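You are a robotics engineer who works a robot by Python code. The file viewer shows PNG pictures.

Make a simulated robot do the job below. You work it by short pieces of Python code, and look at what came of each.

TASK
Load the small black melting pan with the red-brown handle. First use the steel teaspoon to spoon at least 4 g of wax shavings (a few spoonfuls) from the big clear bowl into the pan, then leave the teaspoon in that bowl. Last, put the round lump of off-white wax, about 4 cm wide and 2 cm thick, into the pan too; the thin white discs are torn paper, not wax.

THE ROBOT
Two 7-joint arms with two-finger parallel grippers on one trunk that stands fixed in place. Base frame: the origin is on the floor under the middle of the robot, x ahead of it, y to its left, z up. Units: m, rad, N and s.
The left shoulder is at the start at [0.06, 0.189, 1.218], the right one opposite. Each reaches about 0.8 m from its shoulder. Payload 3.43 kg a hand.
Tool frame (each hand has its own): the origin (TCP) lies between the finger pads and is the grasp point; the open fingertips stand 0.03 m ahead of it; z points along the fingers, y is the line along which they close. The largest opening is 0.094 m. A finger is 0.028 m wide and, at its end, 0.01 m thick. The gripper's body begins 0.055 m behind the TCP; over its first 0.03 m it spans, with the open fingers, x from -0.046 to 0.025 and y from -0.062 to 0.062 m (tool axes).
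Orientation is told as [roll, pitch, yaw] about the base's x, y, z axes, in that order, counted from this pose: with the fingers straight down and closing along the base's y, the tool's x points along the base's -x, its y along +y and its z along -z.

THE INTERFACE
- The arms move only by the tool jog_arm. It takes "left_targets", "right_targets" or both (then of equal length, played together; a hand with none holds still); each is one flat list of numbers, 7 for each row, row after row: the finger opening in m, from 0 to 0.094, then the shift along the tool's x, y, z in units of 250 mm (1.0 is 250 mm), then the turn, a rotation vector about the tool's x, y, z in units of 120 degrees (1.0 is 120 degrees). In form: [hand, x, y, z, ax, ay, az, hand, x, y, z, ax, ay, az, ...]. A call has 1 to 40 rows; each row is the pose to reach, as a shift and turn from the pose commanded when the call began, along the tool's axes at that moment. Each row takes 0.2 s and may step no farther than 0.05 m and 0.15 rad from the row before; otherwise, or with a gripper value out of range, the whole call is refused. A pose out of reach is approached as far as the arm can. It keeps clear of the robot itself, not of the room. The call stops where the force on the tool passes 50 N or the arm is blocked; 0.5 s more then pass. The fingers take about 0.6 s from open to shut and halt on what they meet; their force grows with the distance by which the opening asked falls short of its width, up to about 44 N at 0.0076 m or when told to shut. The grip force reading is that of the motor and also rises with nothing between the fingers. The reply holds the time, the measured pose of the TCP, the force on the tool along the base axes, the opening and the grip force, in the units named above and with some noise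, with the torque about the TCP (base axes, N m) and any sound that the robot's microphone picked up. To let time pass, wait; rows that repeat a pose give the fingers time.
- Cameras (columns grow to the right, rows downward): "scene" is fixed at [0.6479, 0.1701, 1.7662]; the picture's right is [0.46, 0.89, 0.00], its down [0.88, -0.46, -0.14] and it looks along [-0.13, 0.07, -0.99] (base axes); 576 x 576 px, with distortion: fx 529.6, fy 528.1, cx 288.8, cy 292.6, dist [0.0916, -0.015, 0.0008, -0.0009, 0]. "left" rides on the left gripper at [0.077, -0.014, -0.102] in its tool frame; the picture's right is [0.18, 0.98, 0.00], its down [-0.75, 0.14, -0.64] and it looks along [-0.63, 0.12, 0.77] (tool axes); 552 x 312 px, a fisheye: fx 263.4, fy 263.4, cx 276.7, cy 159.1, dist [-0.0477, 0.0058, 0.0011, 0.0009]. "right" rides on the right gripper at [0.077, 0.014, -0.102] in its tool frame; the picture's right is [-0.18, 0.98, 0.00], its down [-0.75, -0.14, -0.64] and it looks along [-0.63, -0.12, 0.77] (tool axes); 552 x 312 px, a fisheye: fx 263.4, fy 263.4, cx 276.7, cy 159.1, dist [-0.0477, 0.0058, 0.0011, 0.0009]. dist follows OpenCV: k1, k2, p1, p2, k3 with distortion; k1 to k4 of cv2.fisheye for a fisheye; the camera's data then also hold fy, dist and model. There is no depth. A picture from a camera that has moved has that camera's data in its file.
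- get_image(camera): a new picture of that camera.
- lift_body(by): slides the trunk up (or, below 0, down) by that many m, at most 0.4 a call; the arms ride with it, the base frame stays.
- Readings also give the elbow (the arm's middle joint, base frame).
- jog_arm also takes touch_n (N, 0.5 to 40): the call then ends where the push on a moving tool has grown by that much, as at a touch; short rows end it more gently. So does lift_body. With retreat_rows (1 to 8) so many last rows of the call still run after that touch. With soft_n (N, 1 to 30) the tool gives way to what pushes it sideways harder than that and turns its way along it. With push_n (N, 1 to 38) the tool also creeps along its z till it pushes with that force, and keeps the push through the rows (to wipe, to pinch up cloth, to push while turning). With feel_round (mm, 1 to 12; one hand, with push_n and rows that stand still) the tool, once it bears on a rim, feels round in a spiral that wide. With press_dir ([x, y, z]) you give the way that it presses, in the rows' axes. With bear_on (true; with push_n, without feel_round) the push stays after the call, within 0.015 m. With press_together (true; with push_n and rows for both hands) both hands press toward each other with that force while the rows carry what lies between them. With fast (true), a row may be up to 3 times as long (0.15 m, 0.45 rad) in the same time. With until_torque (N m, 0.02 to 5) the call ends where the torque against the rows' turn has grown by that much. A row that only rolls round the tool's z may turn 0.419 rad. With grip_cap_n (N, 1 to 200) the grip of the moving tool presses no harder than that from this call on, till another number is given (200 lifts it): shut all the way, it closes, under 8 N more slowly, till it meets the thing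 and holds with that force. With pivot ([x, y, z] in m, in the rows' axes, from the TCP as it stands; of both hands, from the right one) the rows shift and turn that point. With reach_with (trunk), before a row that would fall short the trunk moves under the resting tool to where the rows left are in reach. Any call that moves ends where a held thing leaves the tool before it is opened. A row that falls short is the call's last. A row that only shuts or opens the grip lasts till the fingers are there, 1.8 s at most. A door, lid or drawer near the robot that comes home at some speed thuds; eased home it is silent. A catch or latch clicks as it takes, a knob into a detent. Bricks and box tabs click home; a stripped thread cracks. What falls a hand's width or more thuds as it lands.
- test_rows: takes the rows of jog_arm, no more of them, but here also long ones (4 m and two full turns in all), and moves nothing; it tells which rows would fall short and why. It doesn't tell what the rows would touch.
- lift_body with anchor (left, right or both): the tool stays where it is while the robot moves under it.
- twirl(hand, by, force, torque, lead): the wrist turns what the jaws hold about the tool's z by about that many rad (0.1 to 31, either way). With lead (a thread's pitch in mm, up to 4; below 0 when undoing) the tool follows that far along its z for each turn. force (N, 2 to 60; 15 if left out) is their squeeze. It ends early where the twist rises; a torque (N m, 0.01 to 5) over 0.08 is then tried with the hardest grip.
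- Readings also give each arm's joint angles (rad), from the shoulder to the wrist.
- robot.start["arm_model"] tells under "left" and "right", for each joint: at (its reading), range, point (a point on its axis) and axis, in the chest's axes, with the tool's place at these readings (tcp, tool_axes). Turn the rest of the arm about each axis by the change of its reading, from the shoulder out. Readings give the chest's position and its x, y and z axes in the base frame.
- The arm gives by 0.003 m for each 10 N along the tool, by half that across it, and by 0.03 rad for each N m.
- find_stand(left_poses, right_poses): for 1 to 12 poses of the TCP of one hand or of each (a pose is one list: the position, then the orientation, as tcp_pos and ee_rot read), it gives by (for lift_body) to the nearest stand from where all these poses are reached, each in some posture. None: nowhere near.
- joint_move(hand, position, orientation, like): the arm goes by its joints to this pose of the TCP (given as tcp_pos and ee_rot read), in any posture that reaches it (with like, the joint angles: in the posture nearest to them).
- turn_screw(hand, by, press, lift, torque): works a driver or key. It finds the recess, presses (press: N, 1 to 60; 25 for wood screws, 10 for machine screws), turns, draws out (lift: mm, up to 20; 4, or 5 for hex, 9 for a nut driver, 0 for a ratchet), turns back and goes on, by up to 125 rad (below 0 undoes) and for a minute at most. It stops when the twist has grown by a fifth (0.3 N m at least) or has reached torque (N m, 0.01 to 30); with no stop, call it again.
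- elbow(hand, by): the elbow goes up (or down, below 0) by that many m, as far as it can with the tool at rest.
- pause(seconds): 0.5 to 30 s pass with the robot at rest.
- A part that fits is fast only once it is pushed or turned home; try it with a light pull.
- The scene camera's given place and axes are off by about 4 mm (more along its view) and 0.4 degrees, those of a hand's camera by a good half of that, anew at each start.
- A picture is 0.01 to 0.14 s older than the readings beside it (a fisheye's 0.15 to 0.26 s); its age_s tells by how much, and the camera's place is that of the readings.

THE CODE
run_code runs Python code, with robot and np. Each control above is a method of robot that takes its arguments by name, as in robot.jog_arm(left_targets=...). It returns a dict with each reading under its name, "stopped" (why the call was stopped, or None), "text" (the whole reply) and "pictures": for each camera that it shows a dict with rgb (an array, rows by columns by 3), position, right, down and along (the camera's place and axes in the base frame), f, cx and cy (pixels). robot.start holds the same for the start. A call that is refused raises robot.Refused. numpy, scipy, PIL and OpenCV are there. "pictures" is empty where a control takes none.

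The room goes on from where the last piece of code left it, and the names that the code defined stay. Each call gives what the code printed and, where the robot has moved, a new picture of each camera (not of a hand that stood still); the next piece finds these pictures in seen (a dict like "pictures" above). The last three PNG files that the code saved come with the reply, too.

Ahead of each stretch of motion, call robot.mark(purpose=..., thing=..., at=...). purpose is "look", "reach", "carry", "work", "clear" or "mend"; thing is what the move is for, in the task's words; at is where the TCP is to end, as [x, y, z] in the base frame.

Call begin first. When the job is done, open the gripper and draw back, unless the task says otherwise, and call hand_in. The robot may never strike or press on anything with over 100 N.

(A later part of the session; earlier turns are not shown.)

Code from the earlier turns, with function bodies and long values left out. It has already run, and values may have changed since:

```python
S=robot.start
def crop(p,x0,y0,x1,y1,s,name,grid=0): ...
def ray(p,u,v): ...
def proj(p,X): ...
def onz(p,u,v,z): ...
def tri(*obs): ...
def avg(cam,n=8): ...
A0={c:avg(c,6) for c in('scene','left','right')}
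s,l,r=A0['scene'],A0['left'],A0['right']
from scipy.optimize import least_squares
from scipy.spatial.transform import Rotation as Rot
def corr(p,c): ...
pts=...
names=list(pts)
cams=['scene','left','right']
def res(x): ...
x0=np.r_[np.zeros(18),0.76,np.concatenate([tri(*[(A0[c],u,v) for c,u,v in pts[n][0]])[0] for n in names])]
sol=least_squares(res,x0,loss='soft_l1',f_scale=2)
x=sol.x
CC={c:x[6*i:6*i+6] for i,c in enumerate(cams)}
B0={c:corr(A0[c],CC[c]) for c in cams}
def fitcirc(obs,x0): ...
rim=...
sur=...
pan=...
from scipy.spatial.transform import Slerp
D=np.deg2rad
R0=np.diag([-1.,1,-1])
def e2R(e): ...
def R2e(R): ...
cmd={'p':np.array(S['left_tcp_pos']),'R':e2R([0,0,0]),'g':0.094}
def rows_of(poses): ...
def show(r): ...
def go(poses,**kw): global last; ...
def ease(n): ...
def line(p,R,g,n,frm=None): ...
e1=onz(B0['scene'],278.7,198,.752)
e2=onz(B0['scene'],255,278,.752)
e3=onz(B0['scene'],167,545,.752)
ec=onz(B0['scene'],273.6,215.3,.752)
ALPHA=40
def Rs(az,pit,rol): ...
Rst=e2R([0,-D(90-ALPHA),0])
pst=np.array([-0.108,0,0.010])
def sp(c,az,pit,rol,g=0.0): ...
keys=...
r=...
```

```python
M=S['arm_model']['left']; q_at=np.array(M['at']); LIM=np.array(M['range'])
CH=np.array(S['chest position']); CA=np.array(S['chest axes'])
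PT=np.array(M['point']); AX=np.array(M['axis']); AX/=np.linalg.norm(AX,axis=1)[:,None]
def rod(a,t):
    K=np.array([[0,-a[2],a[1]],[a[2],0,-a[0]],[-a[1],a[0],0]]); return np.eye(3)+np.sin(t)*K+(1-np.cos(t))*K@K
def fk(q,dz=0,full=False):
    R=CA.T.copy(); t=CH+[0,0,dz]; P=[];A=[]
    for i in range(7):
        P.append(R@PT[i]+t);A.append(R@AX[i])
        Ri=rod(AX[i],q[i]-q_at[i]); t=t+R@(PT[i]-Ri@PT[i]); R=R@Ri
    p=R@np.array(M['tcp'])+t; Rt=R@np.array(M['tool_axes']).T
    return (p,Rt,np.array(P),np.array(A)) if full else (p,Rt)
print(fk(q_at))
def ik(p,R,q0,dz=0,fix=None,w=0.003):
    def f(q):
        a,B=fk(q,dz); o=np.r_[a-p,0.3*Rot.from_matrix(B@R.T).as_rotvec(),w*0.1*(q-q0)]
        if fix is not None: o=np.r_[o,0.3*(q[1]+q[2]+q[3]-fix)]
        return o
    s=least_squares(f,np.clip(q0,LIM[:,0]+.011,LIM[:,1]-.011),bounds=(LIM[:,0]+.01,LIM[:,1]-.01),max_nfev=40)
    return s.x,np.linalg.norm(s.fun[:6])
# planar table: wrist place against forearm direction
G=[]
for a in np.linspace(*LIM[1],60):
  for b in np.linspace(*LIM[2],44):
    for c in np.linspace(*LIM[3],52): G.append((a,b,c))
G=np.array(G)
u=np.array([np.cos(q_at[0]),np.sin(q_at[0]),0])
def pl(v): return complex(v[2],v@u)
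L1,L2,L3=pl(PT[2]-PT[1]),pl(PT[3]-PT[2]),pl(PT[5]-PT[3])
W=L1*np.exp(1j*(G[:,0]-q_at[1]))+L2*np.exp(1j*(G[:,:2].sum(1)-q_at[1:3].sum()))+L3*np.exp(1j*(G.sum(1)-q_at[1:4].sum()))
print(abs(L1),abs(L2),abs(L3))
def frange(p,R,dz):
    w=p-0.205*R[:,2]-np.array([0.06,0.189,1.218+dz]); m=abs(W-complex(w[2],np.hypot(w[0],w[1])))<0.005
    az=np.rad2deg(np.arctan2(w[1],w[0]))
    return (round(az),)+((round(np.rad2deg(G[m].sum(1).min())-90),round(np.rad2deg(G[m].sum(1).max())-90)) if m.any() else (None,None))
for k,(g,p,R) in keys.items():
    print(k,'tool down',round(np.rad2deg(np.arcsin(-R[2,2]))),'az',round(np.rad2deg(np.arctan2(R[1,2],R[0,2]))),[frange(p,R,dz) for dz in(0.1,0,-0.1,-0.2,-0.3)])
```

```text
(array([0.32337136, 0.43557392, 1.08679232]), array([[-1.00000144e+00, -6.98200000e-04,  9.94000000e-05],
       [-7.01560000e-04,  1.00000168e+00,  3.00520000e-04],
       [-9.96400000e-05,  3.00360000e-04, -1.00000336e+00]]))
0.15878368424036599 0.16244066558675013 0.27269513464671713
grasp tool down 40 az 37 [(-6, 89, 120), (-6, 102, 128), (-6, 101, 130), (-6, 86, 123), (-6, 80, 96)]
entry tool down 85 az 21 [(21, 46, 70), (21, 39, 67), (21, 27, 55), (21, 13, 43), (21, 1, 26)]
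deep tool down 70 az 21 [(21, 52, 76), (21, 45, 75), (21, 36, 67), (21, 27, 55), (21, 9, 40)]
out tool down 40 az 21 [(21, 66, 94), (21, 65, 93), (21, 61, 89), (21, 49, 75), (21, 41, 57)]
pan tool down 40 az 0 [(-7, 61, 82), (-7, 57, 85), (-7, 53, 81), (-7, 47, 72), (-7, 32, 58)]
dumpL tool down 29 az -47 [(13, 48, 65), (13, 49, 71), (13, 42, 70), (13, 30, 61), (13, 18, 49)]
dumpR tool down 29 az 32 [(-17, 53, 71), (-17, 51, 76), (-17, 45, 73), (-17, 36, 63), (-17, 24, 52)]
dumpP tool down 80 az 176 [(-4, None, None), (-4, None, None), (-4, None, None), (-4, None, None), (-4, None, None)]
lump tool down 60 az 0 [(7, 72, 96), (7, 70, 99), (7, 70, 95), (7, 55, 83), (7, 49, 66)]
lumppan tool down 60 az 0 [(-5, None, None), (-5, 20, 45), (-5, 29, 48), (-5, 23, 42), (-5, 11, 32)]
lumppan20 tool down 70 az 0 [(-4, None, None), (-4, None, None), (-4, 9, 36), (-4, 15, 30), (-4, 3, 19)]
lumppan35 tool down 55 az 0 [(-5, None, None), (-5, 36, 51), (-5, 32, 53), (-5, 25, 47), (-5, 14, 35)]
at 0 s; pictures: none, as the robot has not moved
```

```python
SH=fk(q_at,full=True)[2][1]; print('shoulder',SH)
def rad_az(c): return np.rad2deg(np.arctan2(c[1]-SH[1],c[0]-SH[0]))
g,pg,Rg=keys['grasp']
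ppre=pg-0.035*Rg[:,2]+[0,0,0.025]
qpre,e=ik(ppre,Rg,np.array([-0.1,1.4,0.6,1.4,-0.5,-1.2,0.3])); print(qpre.round(2),e)
def sm(t): t=np.clip(t,0,1); return t*t*(3-2*t)
app=[]
for t in ease(18):
    q=q_at+(qpre-q_at)*t
    q[4]=qpre[4]*sm((t-0.5)/0.5)
    p,R=fk(q); R=Rot.from_matrix(R).as_matrix()
    app.append((0.094+(0.034-0.094)*sm((t-0.3)/0.7),p,R)); print(round(t,2),p.round(3),R2e(R).round(2),q.round(2))
print(robot.test_rows(left_targets=rows_of(app))['text'])
BOWL=np.array([0.595,0.3945]);PAN=np.array([0.701,0.146])
azb,azp=rad_az(BOWL),rad_az(PAN); print(azb,azp)
ub=np.array([np.cos(D(azb)),np.sin(D(azb))])
def bp(s,z,pit): return sp([*(BOWL+s*ub),z],azb,pit,0)
seq=app+[keys['grasp'],sp([.46,.335,.86],rad_az([.46,.335]),0,0),bp(-0.04,0.87,10),bp(-0.03,0.80,45),bp(0.0,0.775,35),bp(0.03,0.785,20),bp(0.03,0.84,0),sp([*PAN,.83],azp,0,0),sp([*PAN,.80],azp,8,-30),sp([*PAN,.79],azp,35,-85),sp([*PAN,.80],azp,8,-30),sp([*PAN,.83],azp,0,0),bp(-0.03,0.85,10),bp(-0.03,0.80,45),bp(0.03,0.84,0)]
print(robot.test_rows(left_targets=rows_of(seq))['text'])
```

```text
shoulder [0.06002592 0.18862424 1.21720504]
[-0.22  1.18  0.77  1.82  0.64 -1.34  0.48] 8.416169648835025e-07
0.03 [0.333 0.432 1.075] [ 0.01 -0.01  0.01] [ 0.73  0.31  0.33  1.85  0.    0.63 -0.72]
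0.06 [0.345 0.426 1.059] [ 0.03 -0.03  0.02] [ 0.69  0.34  0.35  1.85  0.    0.56 -0.68]
0.11 [0.36  0.417 1.039] [ 0.04 -0.06  0.03] [ 0.65  0.38  0.37  1.85  0.    0.47 -0.62]
0.16 [0.376 0.404 1.016] [ 0.06 -0.1   0.04] [ 0.6   0.43  0.39  1.85  0.    0.36 -0.56]
0.22 [0.392 0.388 0.99 ] [ 0.07 -0.14  0.05] [ 0.54  0.48  0.42  1.85  0.    0.24 -0.48]
0.29 [0.406 0.367 0.964] [ 0.08 -0.19  0.07] [ 0.48  0.54  0.45  1.84  0.    0.1  -0.4 ]
0.35 [0.417 0.344 0.937] [ 0.08 -0.24  0.08] [ 0.41  0.6   0.48  1.84  0.   -0.04 -0.32]
0.43 [0.425 0.318 0.911] [ 0.07 -0.3   0.1 ] [ 0.34  0.67  0.51  1.84  0.   -0.18 -0.23]
0.5 [0.428 0.29  0.887] [ 0.05 -0.35  0.12] [ 0.27  0.73  0.55  1.84  0.   -0.33 -0.14]
0.57 [0.425 0.265 0.865] [ 0.02 -0.41  0.18] [ 0.2   0.8   0.58  1.84  0.04 -0.48 -0.05]
0.65 [0.417 0.25  0.846] [ 0.   -0.46  0.29] [ 0.13  0.86  0.61  1.83  0.13 -0.62  0.04]
0.71 [0.404 0.245 0.831] [ 0.   -0.52  0.41] [ 0.06  0.92  0.64  1.83  0.25 -0.77  0.13]
0.78 [0.387 0.247 0.821] [ 0.01 -0.59  0.52] [-0.    0.98  0.67  1.83  0.38 -0.9   0.21]
0.84 [0.371 0.251 0.816] [ 0.03 -0.67  0.59] [-0.06  1.03  0.7   1.83  0.49 -1.02  0.28]
0.89 [0.356 0.255 0.815] [ 0.03 -0.74  0.64] [-0.11  1.08  0.72  1.83  0.56 -1.13  0.35]
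0.94 [0.345 0.256 0.815] [ 0.03 -0.8   0.65] [-0.16  1.12  0.75  1.82  0.61 -1.22  0.4 ]
0.97 [0.337 0.254 0.816] [ 0.02 -0.85  0.65] [-0.19  1.15  0.76  1.82  0.63 -1.29  0.44]
1.0 [0.332 0.251 0.816] [-0.   -0.87  0.65] [-0.22  1.18  0.77  1.82  0.64 -1.34  0.48]
every row is in reach
21.04837936915738 -3.8045199563226246
every row is in reach
at 0 s; pictures: scene
```

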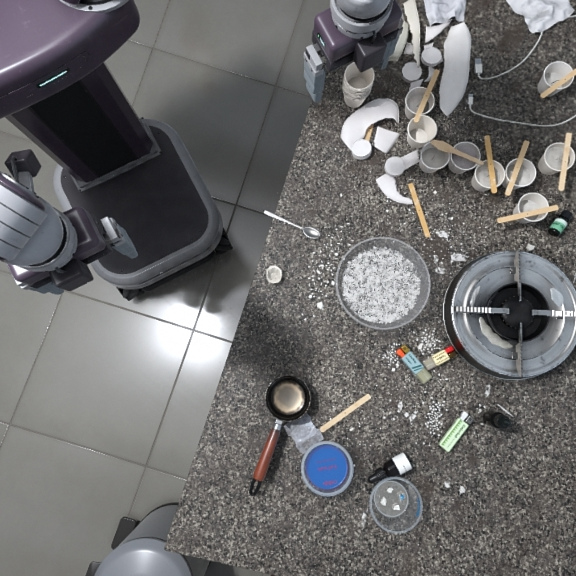

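```python
p0=cmd['p'].copy(); app=[]
ts=np.r_[0.62*ease(9),0.62+0.38*ease(7)]
for t in ts:
    p=p0+(ppre-p0)*t+np.array([0.025,-0.01,0])*np.sin(np.pi*t)
    az=rad_az(p)+(37-rad_az(ppre))*sm((t-0.55)/0.45)
    R=Rot.from_euler('ZYZ',[az,-50*t,-rad_az(p0)*(1-min(t/0.8,1))],degrees=True).as_matrix()@R0
    app.append((0.094+(0.036-0.094)*sm((t-0.62)/0.38),p,R)); print(round(t,2),p.round(3),R2e(R).round(2))
tx=robot.test_rows(left_targets=rows_of(app+[keys['grasp']]))['text']; print(tx)
if tx.startswith('every row'):
    robot.mark(purpose='reach',thing='steel teaspoon',at=[0.354,0.267,0.769])
    r=go(app[:9]); print(r['text'])
    A1=avg('left',4); crop(A1,0,0,552,312,2,'a.png',40)
```

```text
0.04 [0.328 0.429 1.075] [ 0.02 -0.02  0.01]
0.1 [0.333 0.416 1.059] [ 0.05 -0.07  0.03]
0.18 [0.339 0.399 1.038] [ 0.09 -0.13  0.05]
0.26 [0.345 0.381 1.014] [ 0.11 -0.2   0.08]
0.36 [0.35  0.362 0.99 ] [ 0.13 -0.28  0.1 ]
0.44 [0.353 0.345 0.966] [ 0.13 -0.36  0.13]
0.52 [0.354 0.33  0.945] [ 0.13 -0.44  0.16]
0.58 [0.353 0.319 0.929] [ 0.11 -0.5   0.19]
0.62 [0.353 0.312 0.919] [ 0.1  -0.53  0.23]
0.65 [0.352 0.307 0.91 ] [ 0.09 -0.56  0.28]
0.71 [0.35  0.298 0.895] [ 0.06 -0.61  0.37]
0.77 [0.347 0.286 0.877] [ 0.02 -0.68  0.51]
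0.85 [0.343 0.275 0.858] [ 0.   -0.74  0.6 ]
0.91 [0.338 0.264 0.84 ] [ 0.   -0.8   0.65]
0.97 [0.335 0.256 0.825] [ 0.   -0.84  0.66]
1.0 [0.332 0.251 0.816] [ 0.   -0.87  0.65]
every row is in reach
t 2.9 stop None [0.3509, 0.3131, 0.9198] [0.095, -0.529, 0.228] F [0.3, 0.2, -0.4] T [0.0, -0.01, 0.02] w 0.0941 0.1 q [0.391, 0.414, 0.901, 2.014, 0.021, -0.726, -0.155] chest [0.0018, 0.0008, 1.2169]
 err mm [-1.7  0.6  1. ] deg [-0.34  0.12 -0.32]
time_s: 2.9
left_tcp_pos: [0.3509, 0.3131, 0.9198]
left_ee_rot: [0.095, -0.529, 0.228]
left_force: [0.3, 0.2, -0.4]
left_ft_torque: [0.0, -0.01, 0.02]
left_grip_width: 0.0941
left_grip_force: 0.1
left_joint angles: [0.391, 0.414, 0.901, 2.014, 0.021, -0.726, -0.155]
left_elbow: [0.2684, 0.2747, 1.3726]
right_tcp_pos: [0.4136, 0.0076, 1.1031]
right_ee_rot: [-0.001, 0.001, 0.0]
right_force: [0.3, 0.1, -0.3]
right_ft_torque: [0.04, -0.01, 0.01]
right_grip_width: 0.0939
right_grip_force: 0.1
right_joint angles: [-0.508, 0.276, 0.476, 1.541, 0.0, 0.848, 0.508]
right_elbow: [0.216, -0.1026, 1.4627]
left joints allow a turn about the tool's z of: [2.793, -3.142]
trunk travel left (down, up): [-0.79, 0.2]
chest position: [0.0018, 0.0008, 1.2169]
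chest axes: [[1.0, 0.0, -0.0014], [0.0, 1.0, -0.0008], [0.0014, 0.0008, 1.0]]
at 3 s; pictures: scene, left, a.png
```

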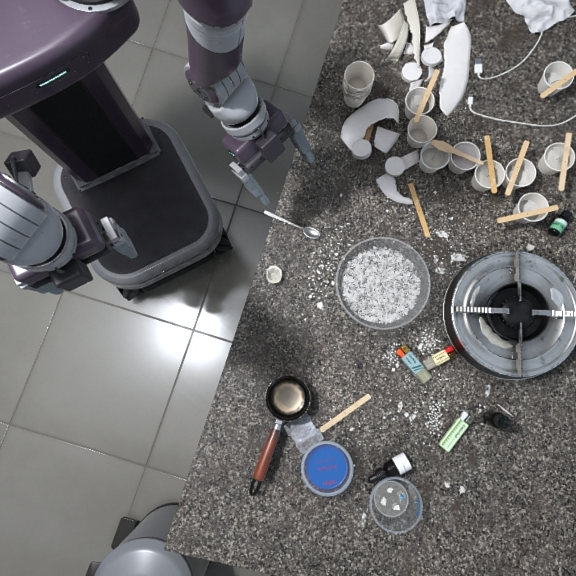

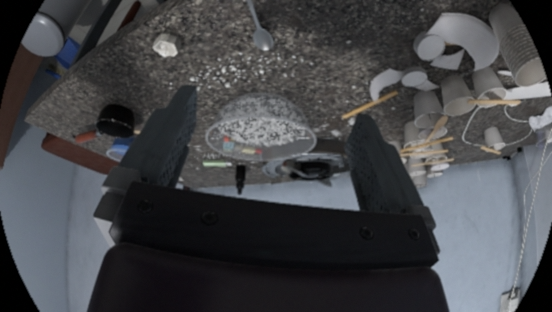

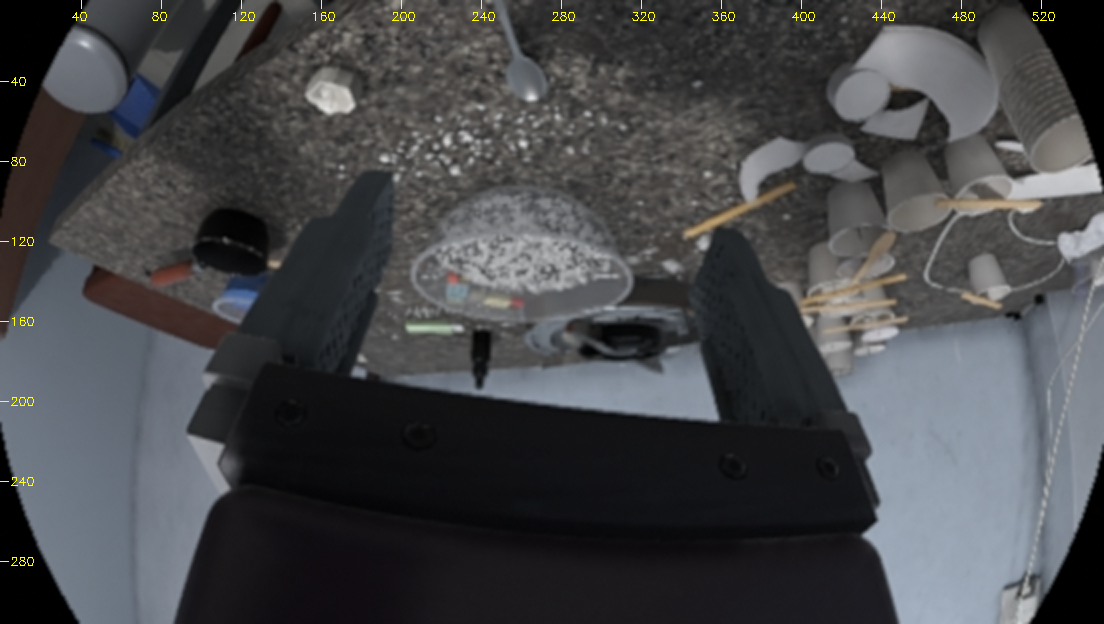

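```python
r=go(app[9:]); A2=avg('left',4)
crop(A2,0,0,552,312,2,'a.png',40)
crop(A2,210,30,330,170,8,'b.png',10)
crop(A1,140,0,330,170,6,'c.png',10)
```

```text
t 4.8 stop None [0.3317, 0.2507, 0.8189] [-0.001, -0.872, 0.649] F [-0.3, 0.1, -0.6] T [0.01, -0.04, 0.01] w 0.037 0.0 q [-0.23, 0.937, 1.14, 1.574, 0.67, -1.246, 0.41] chest [0.0014, 0.0016, 1.2166]
 err mm [-0.6 -0.2  2.4] deg [-0.05  0.01  0.14]
at 5 s; pictures: scene, left, a.png, b.png, c.png
```

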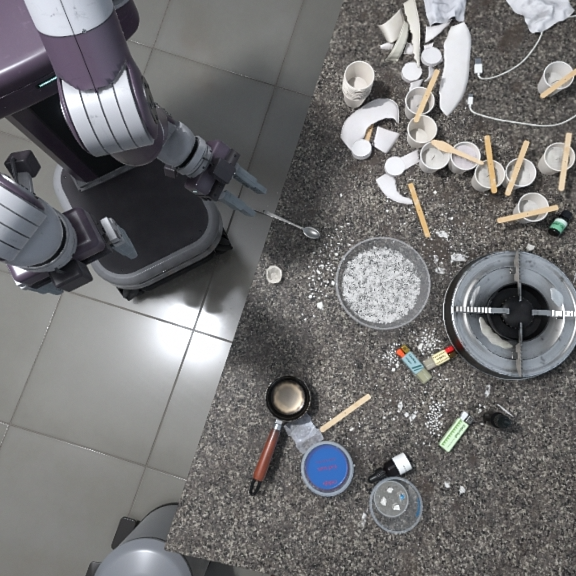

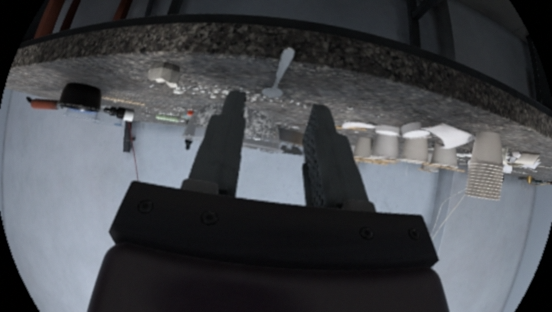

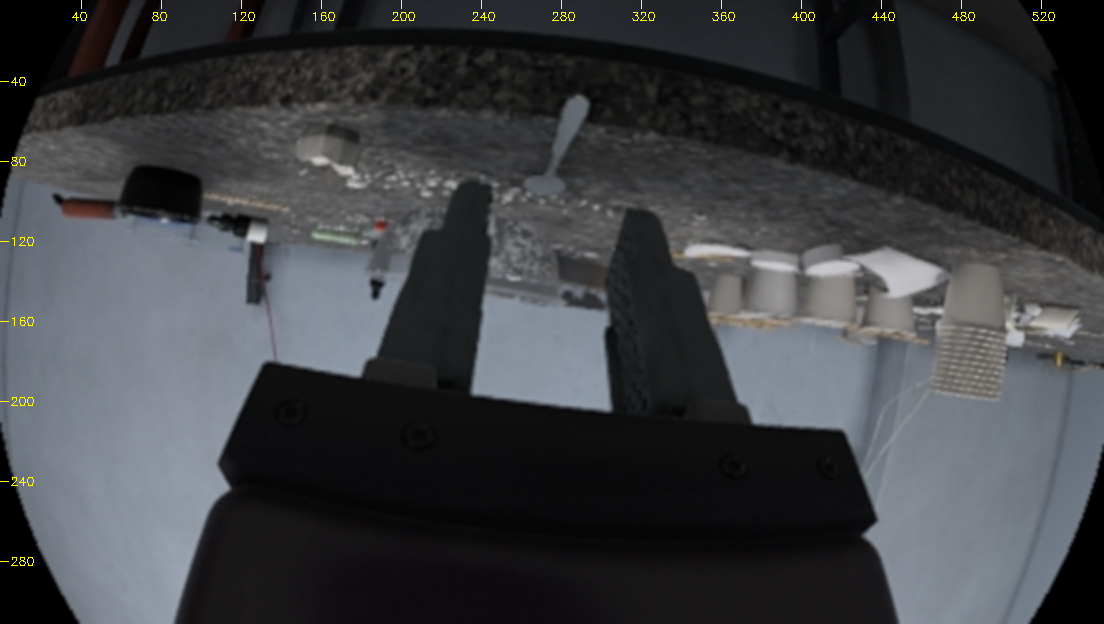

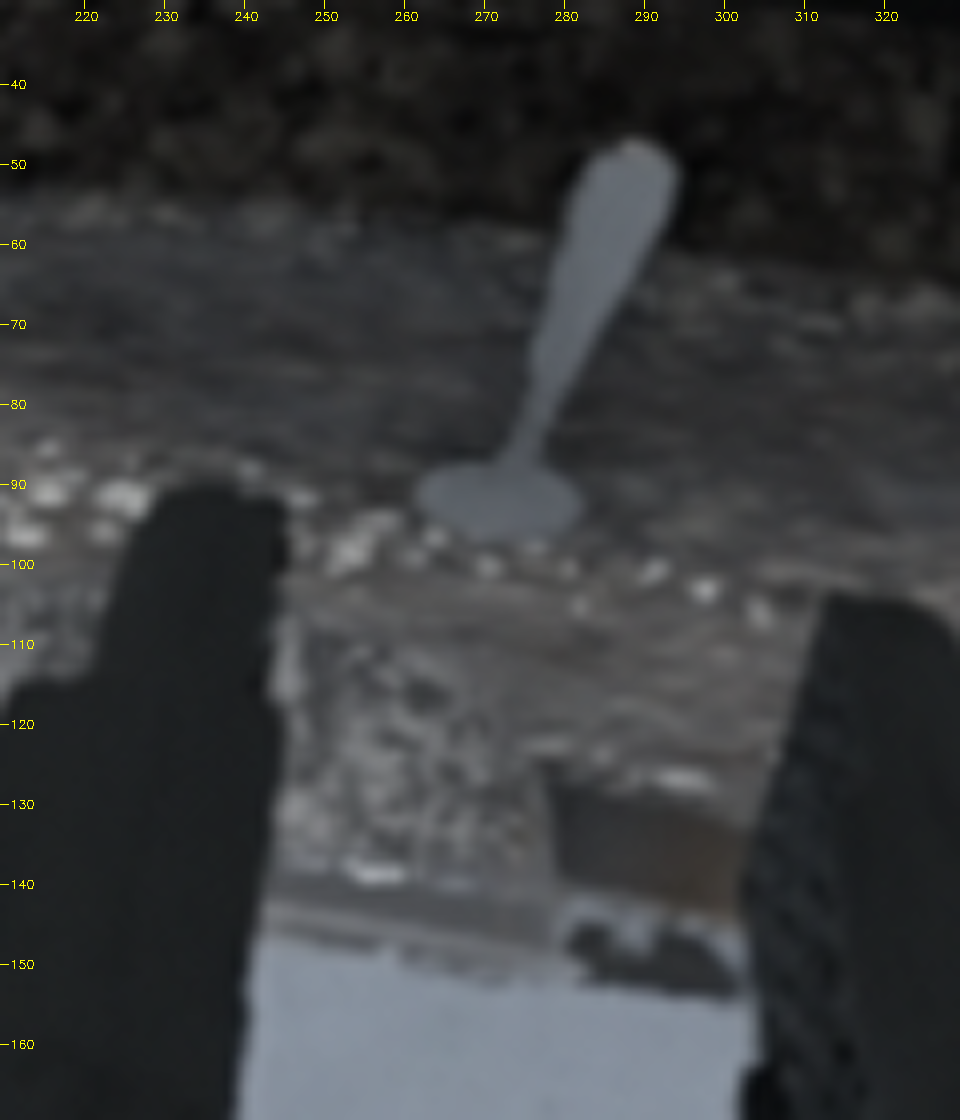

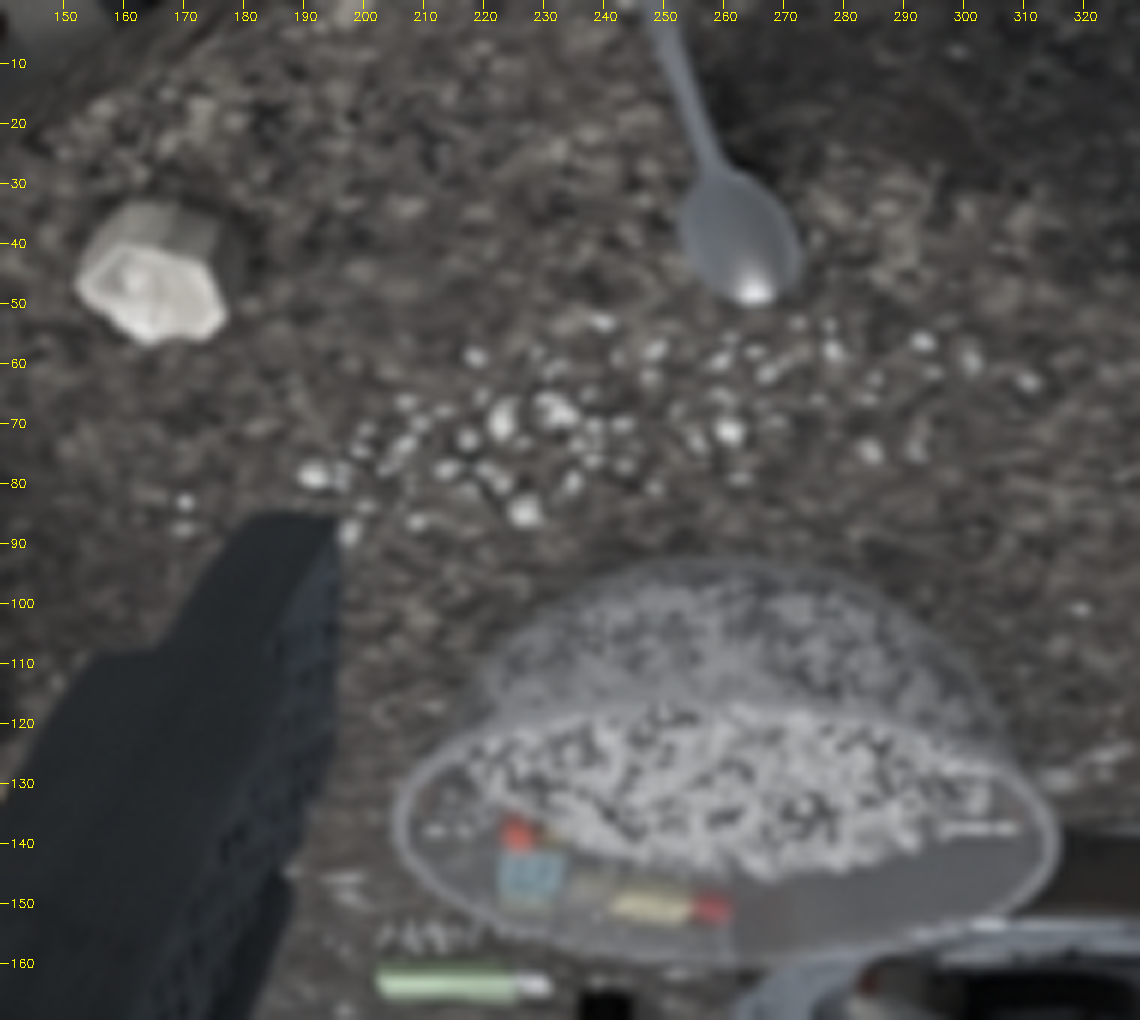

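```python
V={'scene':A0['scene'],'left':A0['left'],'right':A0['right'],'l1':A1,'l2':A2}
pts['c2']=([('scene',335.9,253.8),('left',218.5,106),('l1',261,71.4)],0.001)
pts['c3'][0].append(('l1',226.8,85))
pts['tip'][0].extend([('l1',266.5,50.3),('l2',271,97)])
pts['neck'][0].extend([('l1',258.7,27.8),('l2',274.2,87.5)])
pts['end'][0].append(('l2',289,47.5))
pts['lighter'][0].extend([('l1',225.7,138.6),('l2',190,112)])
pts['sa'][0].append(('l1',396.5,92.3)); pts['sb'][0].append(('l1',342,117))
pts['lump']=([('scene',273.6,273.7),('left',155,94),('right',401.8,49.5),('l1',165.5,45),('l2',163.5,72)],None)
names=list(pts)
edge=[('l2',220,54),('l2',250,56),('l2',275,58.5),('l2',300,62),('l2',325,66),('scene',278.7,198),('scene',271.5,221),('scene',265,242),('left',190,38),('left',166,59)]
def views(x):
    return {'scene':corr(V['scene'],x[0:6]),'left':corr(V['left'],x[6:12]+x[21:27]),'right':corr(V['right'],x[12:18]),'l1':corr(A1,x[6:12]+x[27:33]),'l2':corr(A2,x[6:12]+x[33:39])}
def res(x):
    cs=views(x); zt=x[18]; out=[]
    out+=list(x[0:6]/np.array([.003,.003,.005,.005,.005,.005]))
    for i in(1,2): out+=list(x[6*i:6*i+6]/np.array([.0018,.0018,.003,.003,.003,.003]))
    out+=list(x[21:39]/np.tile([.0004]*3+[.001]*3,3))
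    for c,u,v in edge:
        X=onz(cs[c],u,v,zt); out.append(((X[0]-.376)*np.cos(x[19])+(X[1]-.2836)*np.sin(x[19])-x[20])/0.0015)
    for j,n in enumerate(names):
        X=x[39+3*j:42+3*j]
        for c,u,v in pts[n][0]: out+=list((proj(cs[c],X)[0]-[u,v])/0.5)
        if pts[n][1] is not None: out.append((X[2]-zt-pts[n][1])/0.001)
    return np.array(out)
x0=np.r_[np.zeros(18),0.752,D(45.5),0,np.zeros(18),np.concatenate([tri(*[(V[c],u,v) for c,u,v in pts[n][0]])[0] for n in names])]
sol=least_squares(res,x0,loss='soft_l1',f_scale=2); x=sol.x
print(x[:18].reshape(3,6).round(4),x[18:21],np.sqrt(np.linalg.inv(sol.jac.T@sol.jac)[18,18])); print(res(x).round(1))
XP={n:x[39+3*j:42+3*j] for j,n in enumerate(names)}
for n in names: print(n,XP[n].round(4))
CC={c:x[6*i:6*i+6] for i,c in enumerate(cams)}; B=views(x); ZT=x[18]
rim=[(B['scene'],*q) for q in[(382,237.4),(336.2,281),(383,328.3),(429.1,283),(350,249),(415,250.5),(349.5,314.7),(415,316)]]+\
 [(B['right'],*q) for q in[(498,95),(490,76),(480,71.3),(470,138),(460,139.6),(447,133),(442.5,120)]]+\
 [(B['left'],*q) for q in[(189.2,157),(274.5,165),(200,183),(264,187)]]+[(B['l1'],*q) for q in[(205.8,137),(314.7,140),(260,160),(260,117),(220,153),(300,153.7),(220,122),(300,124)]]
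print('bowl rim',fitcirc(rim,[.6,.4,.82,.085]))
sur=[(B['scene'],*q) for q in[(380,248.5),(342,285),(383,322.7),(419.5,285),(352,259),(408,260),(351,309.5),(408,312)]]+\
 [(B['l1'],*q) for q in[(220,132),(240,141),(265,145),(285,143),(300,136)]]
print('surface',fitcirc(sur,[.6,.4,.79,.07]))
print('spoon rim sides', tri((B['l1'],252.6,37),(B['l2'],261.3,91)),tri((B['l1'],273,42),(B['l2'],282.2,93)))
crop(A1,85,90,145,150,14,'a.png',10)
crop(A2,20,50,200,130,6,'b.png',10)
# finger check
pm=np.array(last['left_tcp_pos']);Rm=e2R(last['left_ee_rot'])
for xx in(0.014,0.008,0):
    print(xx,proj(B['l2'],[pm+Rm@np.array([xx,y,0.03]) for y in(-0.0185,0.0185)]).round(1).tolist())
```

```text
[[ 0.0016  0.0023  0.0017 -0.006   0.0057  0.001 ]
 [-0.0011 -0.0003  0.002  -0.0016  0.004  -0.0005]
 [ 0.0003 -0.0006 -0.0033  0.001   0.0026 -0.0011]] [0.75040689 0.79622749 0.00265251] 0.001573047436635799
[ 0.5  0.8  0.3 -1.2  1.1  0.2 -0.6 -0.2  0.7 -0.5  1.3 -0.2  0.2 -0.4
 -1.1  0.3  0.9 -0.4  1.  -0.3  0.1  0.3  1.2  0.6 -1.  -0.1  0.   0.2
 -0.5 -0.1 -0.1  0.4 -0.1 -0.7 -0.2 -0.6  0.4  0.1 -0.1  0.2  0.2 -0.8
 -0.8 -0.6  1.1  0.1 -0.3  0.2  0.3  0.  -0.   0.   0.1  0.1  2.1  2.1
 -2.  -2.2 -0.1  0.2 -0.6 -0.1  2.2 -0.2  0.1  1.9 -1.1  0.2 -0.5 -0.4
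  0.5 -0.6 -0.   0.4 -1.3 -0.5 -0.1  0.3  0.7 -0.8  0.5  0.5 -0.6  0.1
 -0.5 -0.3  0.6  0.1 -0.1 -0.5  0.3  0.8  0.1 -0.3 -0.6  0.   0.3  0.2
  0.7  0.1 -0.4 -0.1 -0.   0.6 -0.5 -0.4 -0.6 -2.   0.5  0.7  0.5 -0.7
 -0.7  0.2  0.6  0.3  0.3  0.2  0.3 -0.5 -0.4  1.6 -1.3 -0.3 -0.4  0.5
  0.7 -0.3 -0.2 -0.   0.3  0.1  0.2 -0.4  0.3  0.3 -0.4 -0.5  0.4]
speck [0.4004 0.4223 0.7515]
lump [0.4839 0.2307 0.7584]
tip [0.4548 0.3455 0.7574]
neck [0.4263 0.3239 0.7557]
end [0.3592 0.2723 0.75  ]
chip [0.5759 0.282  0.7511]
sa [0.4431 0.5534 0.7524]
sb [0.5537 0.5318 0.7517]
lighter [0.726  0.3732 0.7561]
c2 [0.5013 0.3578 0.7514]
c3 [0.549  0.325  0.7518]
bowl rim (array([0.5966, 0.397 , 0.8096, 0.0846]), array([-0.0003, -0.0005, -0.0008, -0.0002,  0.0006,  0.0005,  0.0003,
       -0.0009,  0.0001, -0.0008,  0.0005,  0.0007,  0.0003,  0.0001,
       -0.0003, -0.001 ,  0.0007,  0.0012,  0.0003, -0.0013,  0.0005,
       -0.0008, -0.0014,  0.0024, -0.0023,  0.0004,  0.0019]))
surface (array([0.5974, 0.3983, 0.7835, 0.0715]), array([-0.0022,  0.0008, -0.0001,  0.0005,  0.0006, -0.0012,  0.0017,
       -0.0005, -0.0004, -0.0038,  0.0014,  0.0028,  0.0004]))
spoon rim sides (array([0.4409, 0.3219, 0.7583]), [0.0015, 0.0015]) (array([0.4413, 0.3483, 0.7534]), [0.0006, 0.0006])
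0.014 [[251.4, 89.0], [317.0, 100.4]]
0.008 [[249.9, 98.5], [314.2, 109.4]]
0 [[248.1, 110.6], [310.7, 121.0]]
at 5 s; pictures: a.png, b.png
```

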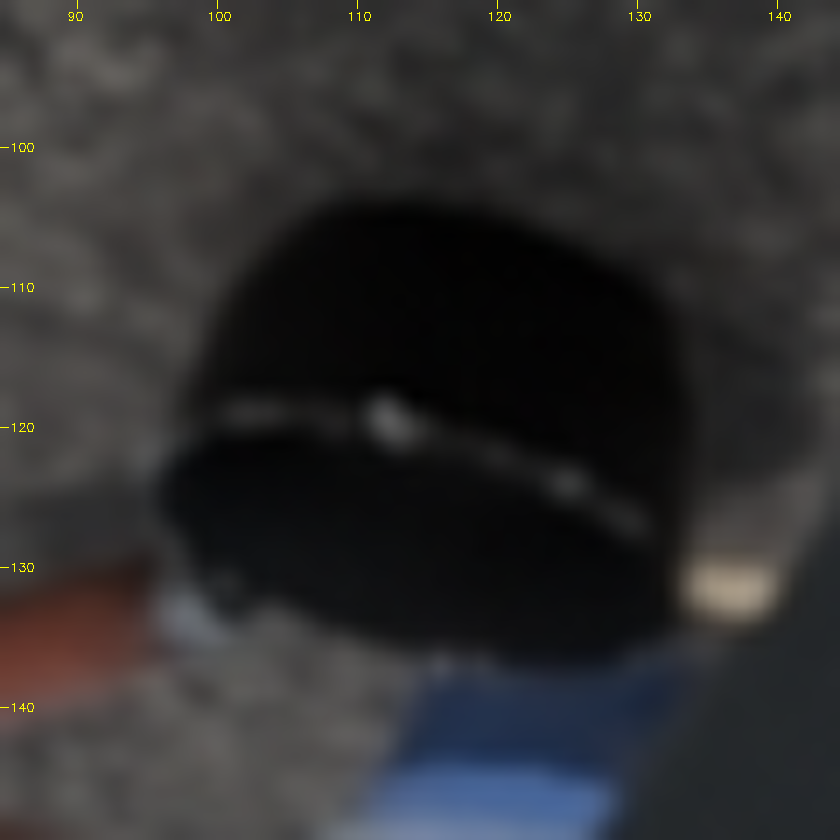

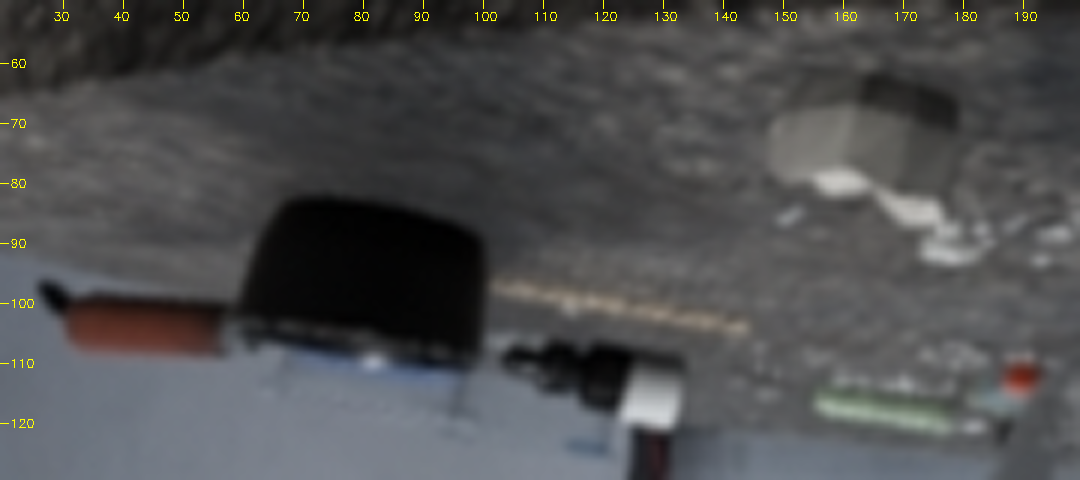

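```python
def res2(y):
    x=y[:-1]; cs=views(x)
    pr=proj(corr(A2,x[6:12]),[pm+Rm@np.array([y[-1],yy,0.03]) for yy in(-0.0188,0.0188,-0.047,0.047)])
    return np.r_[res(x),((pr-np.array([[245.5,91.5],[312.5,103.5],[195.8,85.3],[357.5,113]]))/1.0).ravel(),(y[-1]-0.013)/0.002]
sol=least_squares(res2,np.r_[x,0.013],loss='soft_l1',f_scale=2); x=sol.x[:-1]
print(x[:18].reshape(3,6).round(4),x[18:21],sol.x[-1],res2(sol.x)[-9:].round(1))
XP={n:x[39+3*j:42+3*j] for j,n in enumerate(names)}
for n in('tip','neck','end','lump'): print(n,XP[n].round(4))
CC={c:x[6*i:6*i+6] for i,c in enumerate(cams)}; Bo=B; B=views(x); ZT=x[18]
def rb(obs): return [(B[[k for k in Bo if Bo[k] is p][0]],u,v) for p,u,v in obs]
print('bowl',fitcirc(rb(rim),[.6,.4,.82,.085])[0],'surf',fitcirc(rb(sur),[.6,.4,.79,.07])[0])
pan=[(B['scene'],*q) for q in[(288,375.3),(266,398),(288,420.6),(310.3,398),(272.3,382),(303.5,382),(303.7,414)]]+\
 [(B['right'],*q) for q in[(346.6,155),(350,164),(360,167.5),(366,166.7)]]+[(B['l1'],*q) for q in[(95.7,125),(112,119),(125,123.5),(122,137.3),(108,134),(133,132)]]+[(B['l2'],*q) for q in[(59,102.5),(99.8,109.3)]]
print('pan',fitcirc(pan,[.7,.15,.79,.04]))
d=XP['tip']-XP['end']; azs=np.rad2deg(np.arctan2(d[1],d[0])); us=np.array([np.cos(D(azs)),np.sin(D(azs)),0]); print(azs,np.linalg.norm(d))
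ne=np.array([np.cos(x[19]),np.sin(x[19]),0]); ov=(x[20]-(XP['end']-[.376,.2836,0])@ne)/(us@ne); print('overhang',ov)
E=XP['end']+ov*us; E[2]=ZT; print(E)
ns=np.array([-us[1],us[0],0])
# handle width from l2
for a,b in[((282.3,51),(294.4,52)),((279.3,59),(290,61)),((275.8,72),(284,73)),((273.5,83),(277.7,84))]:
    P,Q=onz(B['l2'],*a,0.752),onz(B['l2'],*b,0.752); print(round((P-E)@us,4),round((P-E)@ns,4),round((Q-E)@ns,4))
```

```text
[[ 0.0019  0.0021  0.0012 -0.005   0.0072  0.0006]
 [ 0.0013 -0.0008  0.0021 -0.001   0.0048 -0.0005]
 [ 0.001  -0.0011 -0.0039  0.0017  0.0036 -0.0013]] [0.74905467 0.79688343 0.00384539] 0.013032462105894675 [ 0.2  0.4 -0.1 -0.3  0.3  0.2  0.3 -0.3  0. ]
tip [0.4541 0.3481 0.7561]
neck [0.4256 0.3264 0.7544]
end [0.3583 0.2748 0.7486]
lump [0.4835 0.233  0.757 ]
bowl [0.5963 0.3997 0.8083 0.0848] surf [0.5971 0.401  0.7822 0.0717]
pan (array([0.7018, 0.1502, 0.783 , 0.0401]), array([ 0.0003, -0.0004, -0.0001,  0.0006,  0.0001,  0.0001,  0.0002,
        0.0017,  0.001 , -0.0006, -0.0015, -0.0009, -0.0001, -0.0004,
        0.002 , -0.0007, -0.0007, -0.0005,  0.    ]))
37.433412997690716 0.1209098654239062
overhang 0.022745935397762686
[0.37636235 0.28862268 0.74905467]
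-0.0222 -0.004 0.0038
-0.0068 -0.0041 0.0038
0.0234 -0.0033 0.0035
0.0564 -0.0017 0.0024
at 5 s; pictures: none, as the robot has not moved
```

```python
Rg=Rs(azs,0,0)@Rst
E[2]=0.7495
pg=E-Rg@np.array([-0.008,0,0.0355]); print(pg)
robot.mark(purpose='reach',thing='steel teaspoon',at=[float(v) for v in pg])
ps=line(pg,Rg,0.022,7)
ps=[(g,p-us*0.006*np.sin(np.pi*t),R) for (g,p,R),t in zip(ps,ease(7))]
r=go(ps)
def cam(c,n=3): return corr(avg(c,n),CC[c])
A3=cam('left'); 
def bright(p,k=0.6): return (255*(p['rgb']/255.)**k).astype(np.uint8)
crop(bright(A3),210,60,340,180,8,'a.png',10)
S3=cam('scene'); crop(S3,230,180,330,250,10,'b.png',10)
print(proj(A3,[XP['end'],E,XP['neck'],XP['tip']]).round(1))
```

```text
[0.35068492 0.26896707 0.7661906 ]
t 6.6 stop None [0.3511, 0.266, 0.7675] [0.001, -0.873, 0.657] F [0.0, 0.3, 0.4] T [-0.03, 0.01, 0.01] w 0.0218 0.1 q [-0.115, 1.145, 1.075, 1.36, 0.607, -1.215, 0.321] chest [0.0016, 0.0017, 1.2166]
 err mm [ 0.4 -3.   1.3] deg [0.04 0.01 0.25]
[[281.9 115.9]
 [276.3 122.9]
 [266.5 137.9]
 [262.9 142.2]]
at 7 s; pictures: scene, left, a.png, b.png
```

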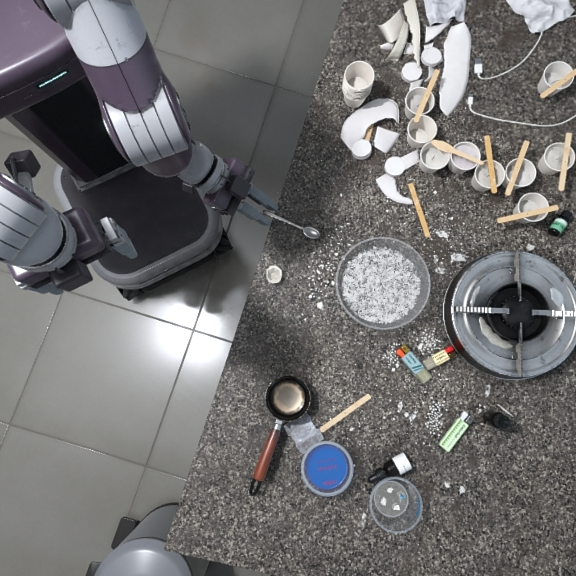

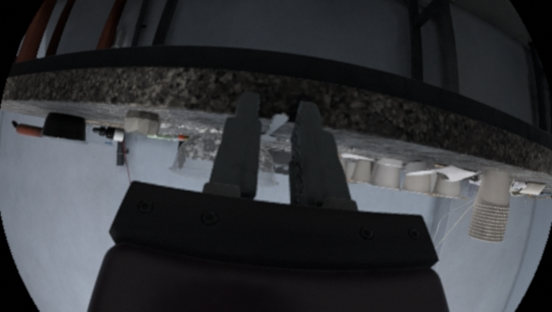

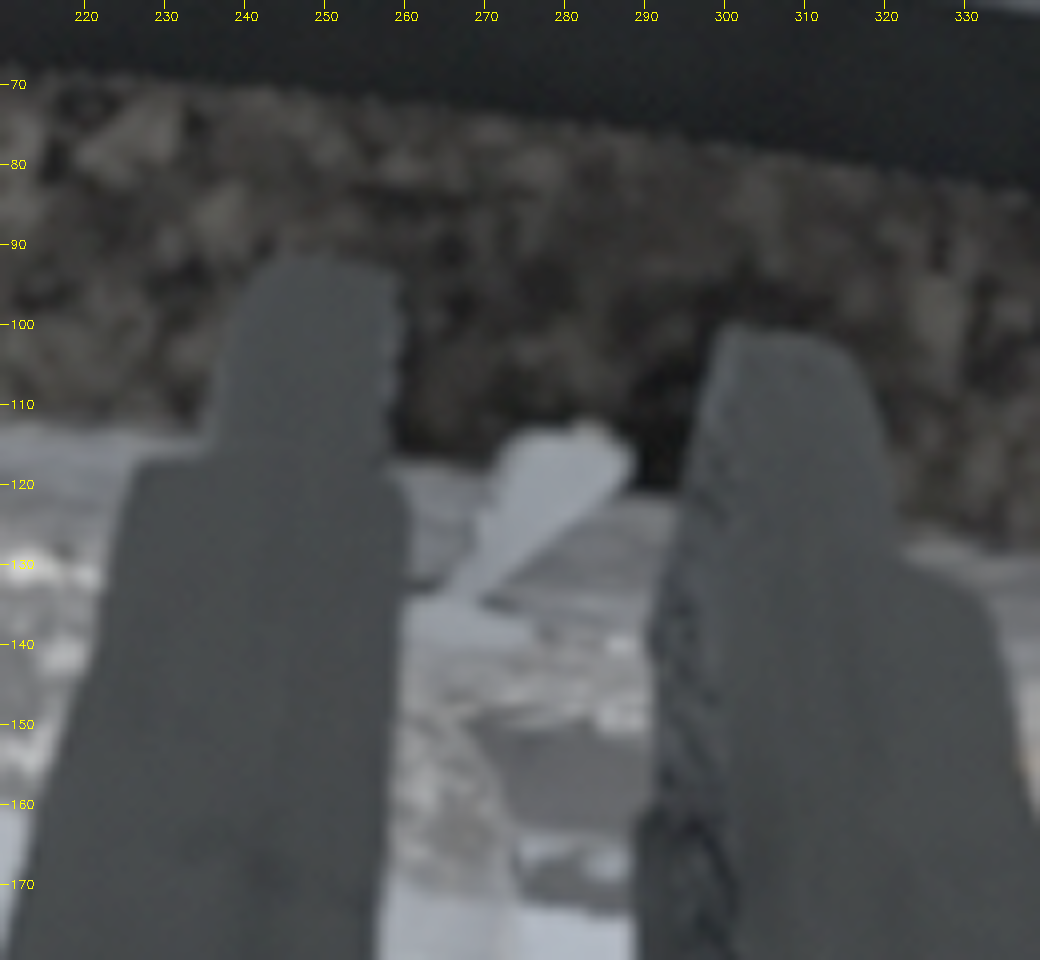

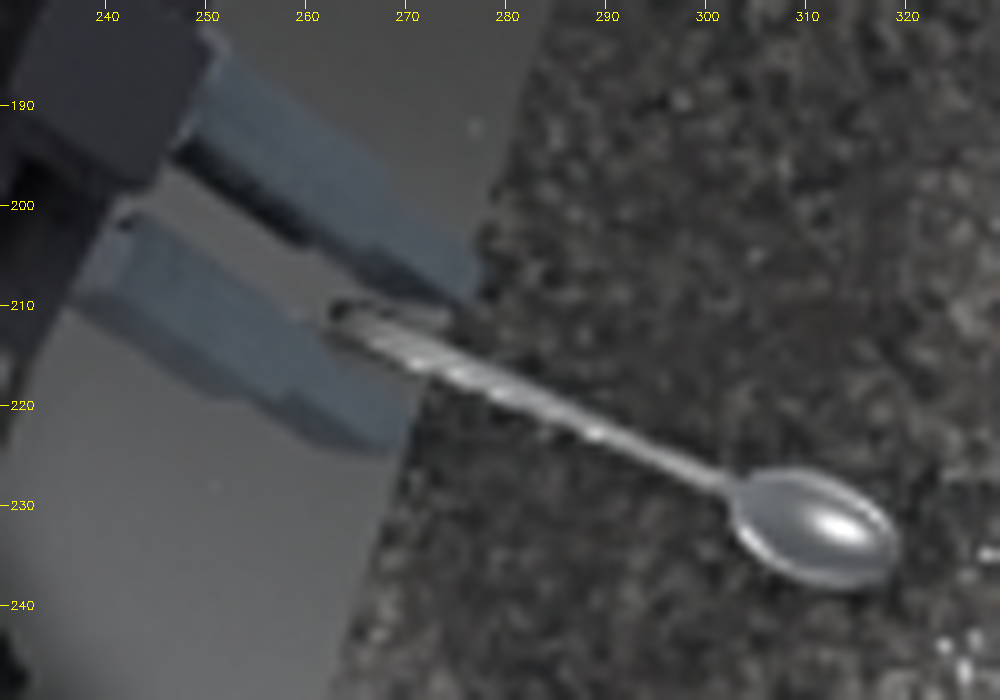

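```python
r=go([(0.0,cmd['p'],cmd['R'])],grip_cap_n=40)
Pgr=np.array(r['left_tcp_pos']);Rgr=e2R(r['left_ee_rot'])
A4=cam('left'); crop(bright(A4),210,60,340,180,8,'a.png',10)
S4=cam('scene'); crop(S4,230,180,330,250,10,'b.png',10)
crop(bright(A3),0,90,220,190,5,'c.png',10)
```

```text
t 7.2 stop None [0.3503, 0.2669, 0.7678] [-0.001, -0.871, 0.657] F [-0.7, 1.1, -0.1] T [-0.03, 0.02, -0.01] w 0.0069 43.8 q [-0.115, 1.145, 1.077, 1.361, 0.606, -1.215, 0.323] chest [0.0015, 0.0016, 1.2166]
 err mm [-0.4 -2.1  1.6] deg [-0.09  0.05  0.17]
at 7 s; pictures: scene, left, a.png, b.png, c.png
```

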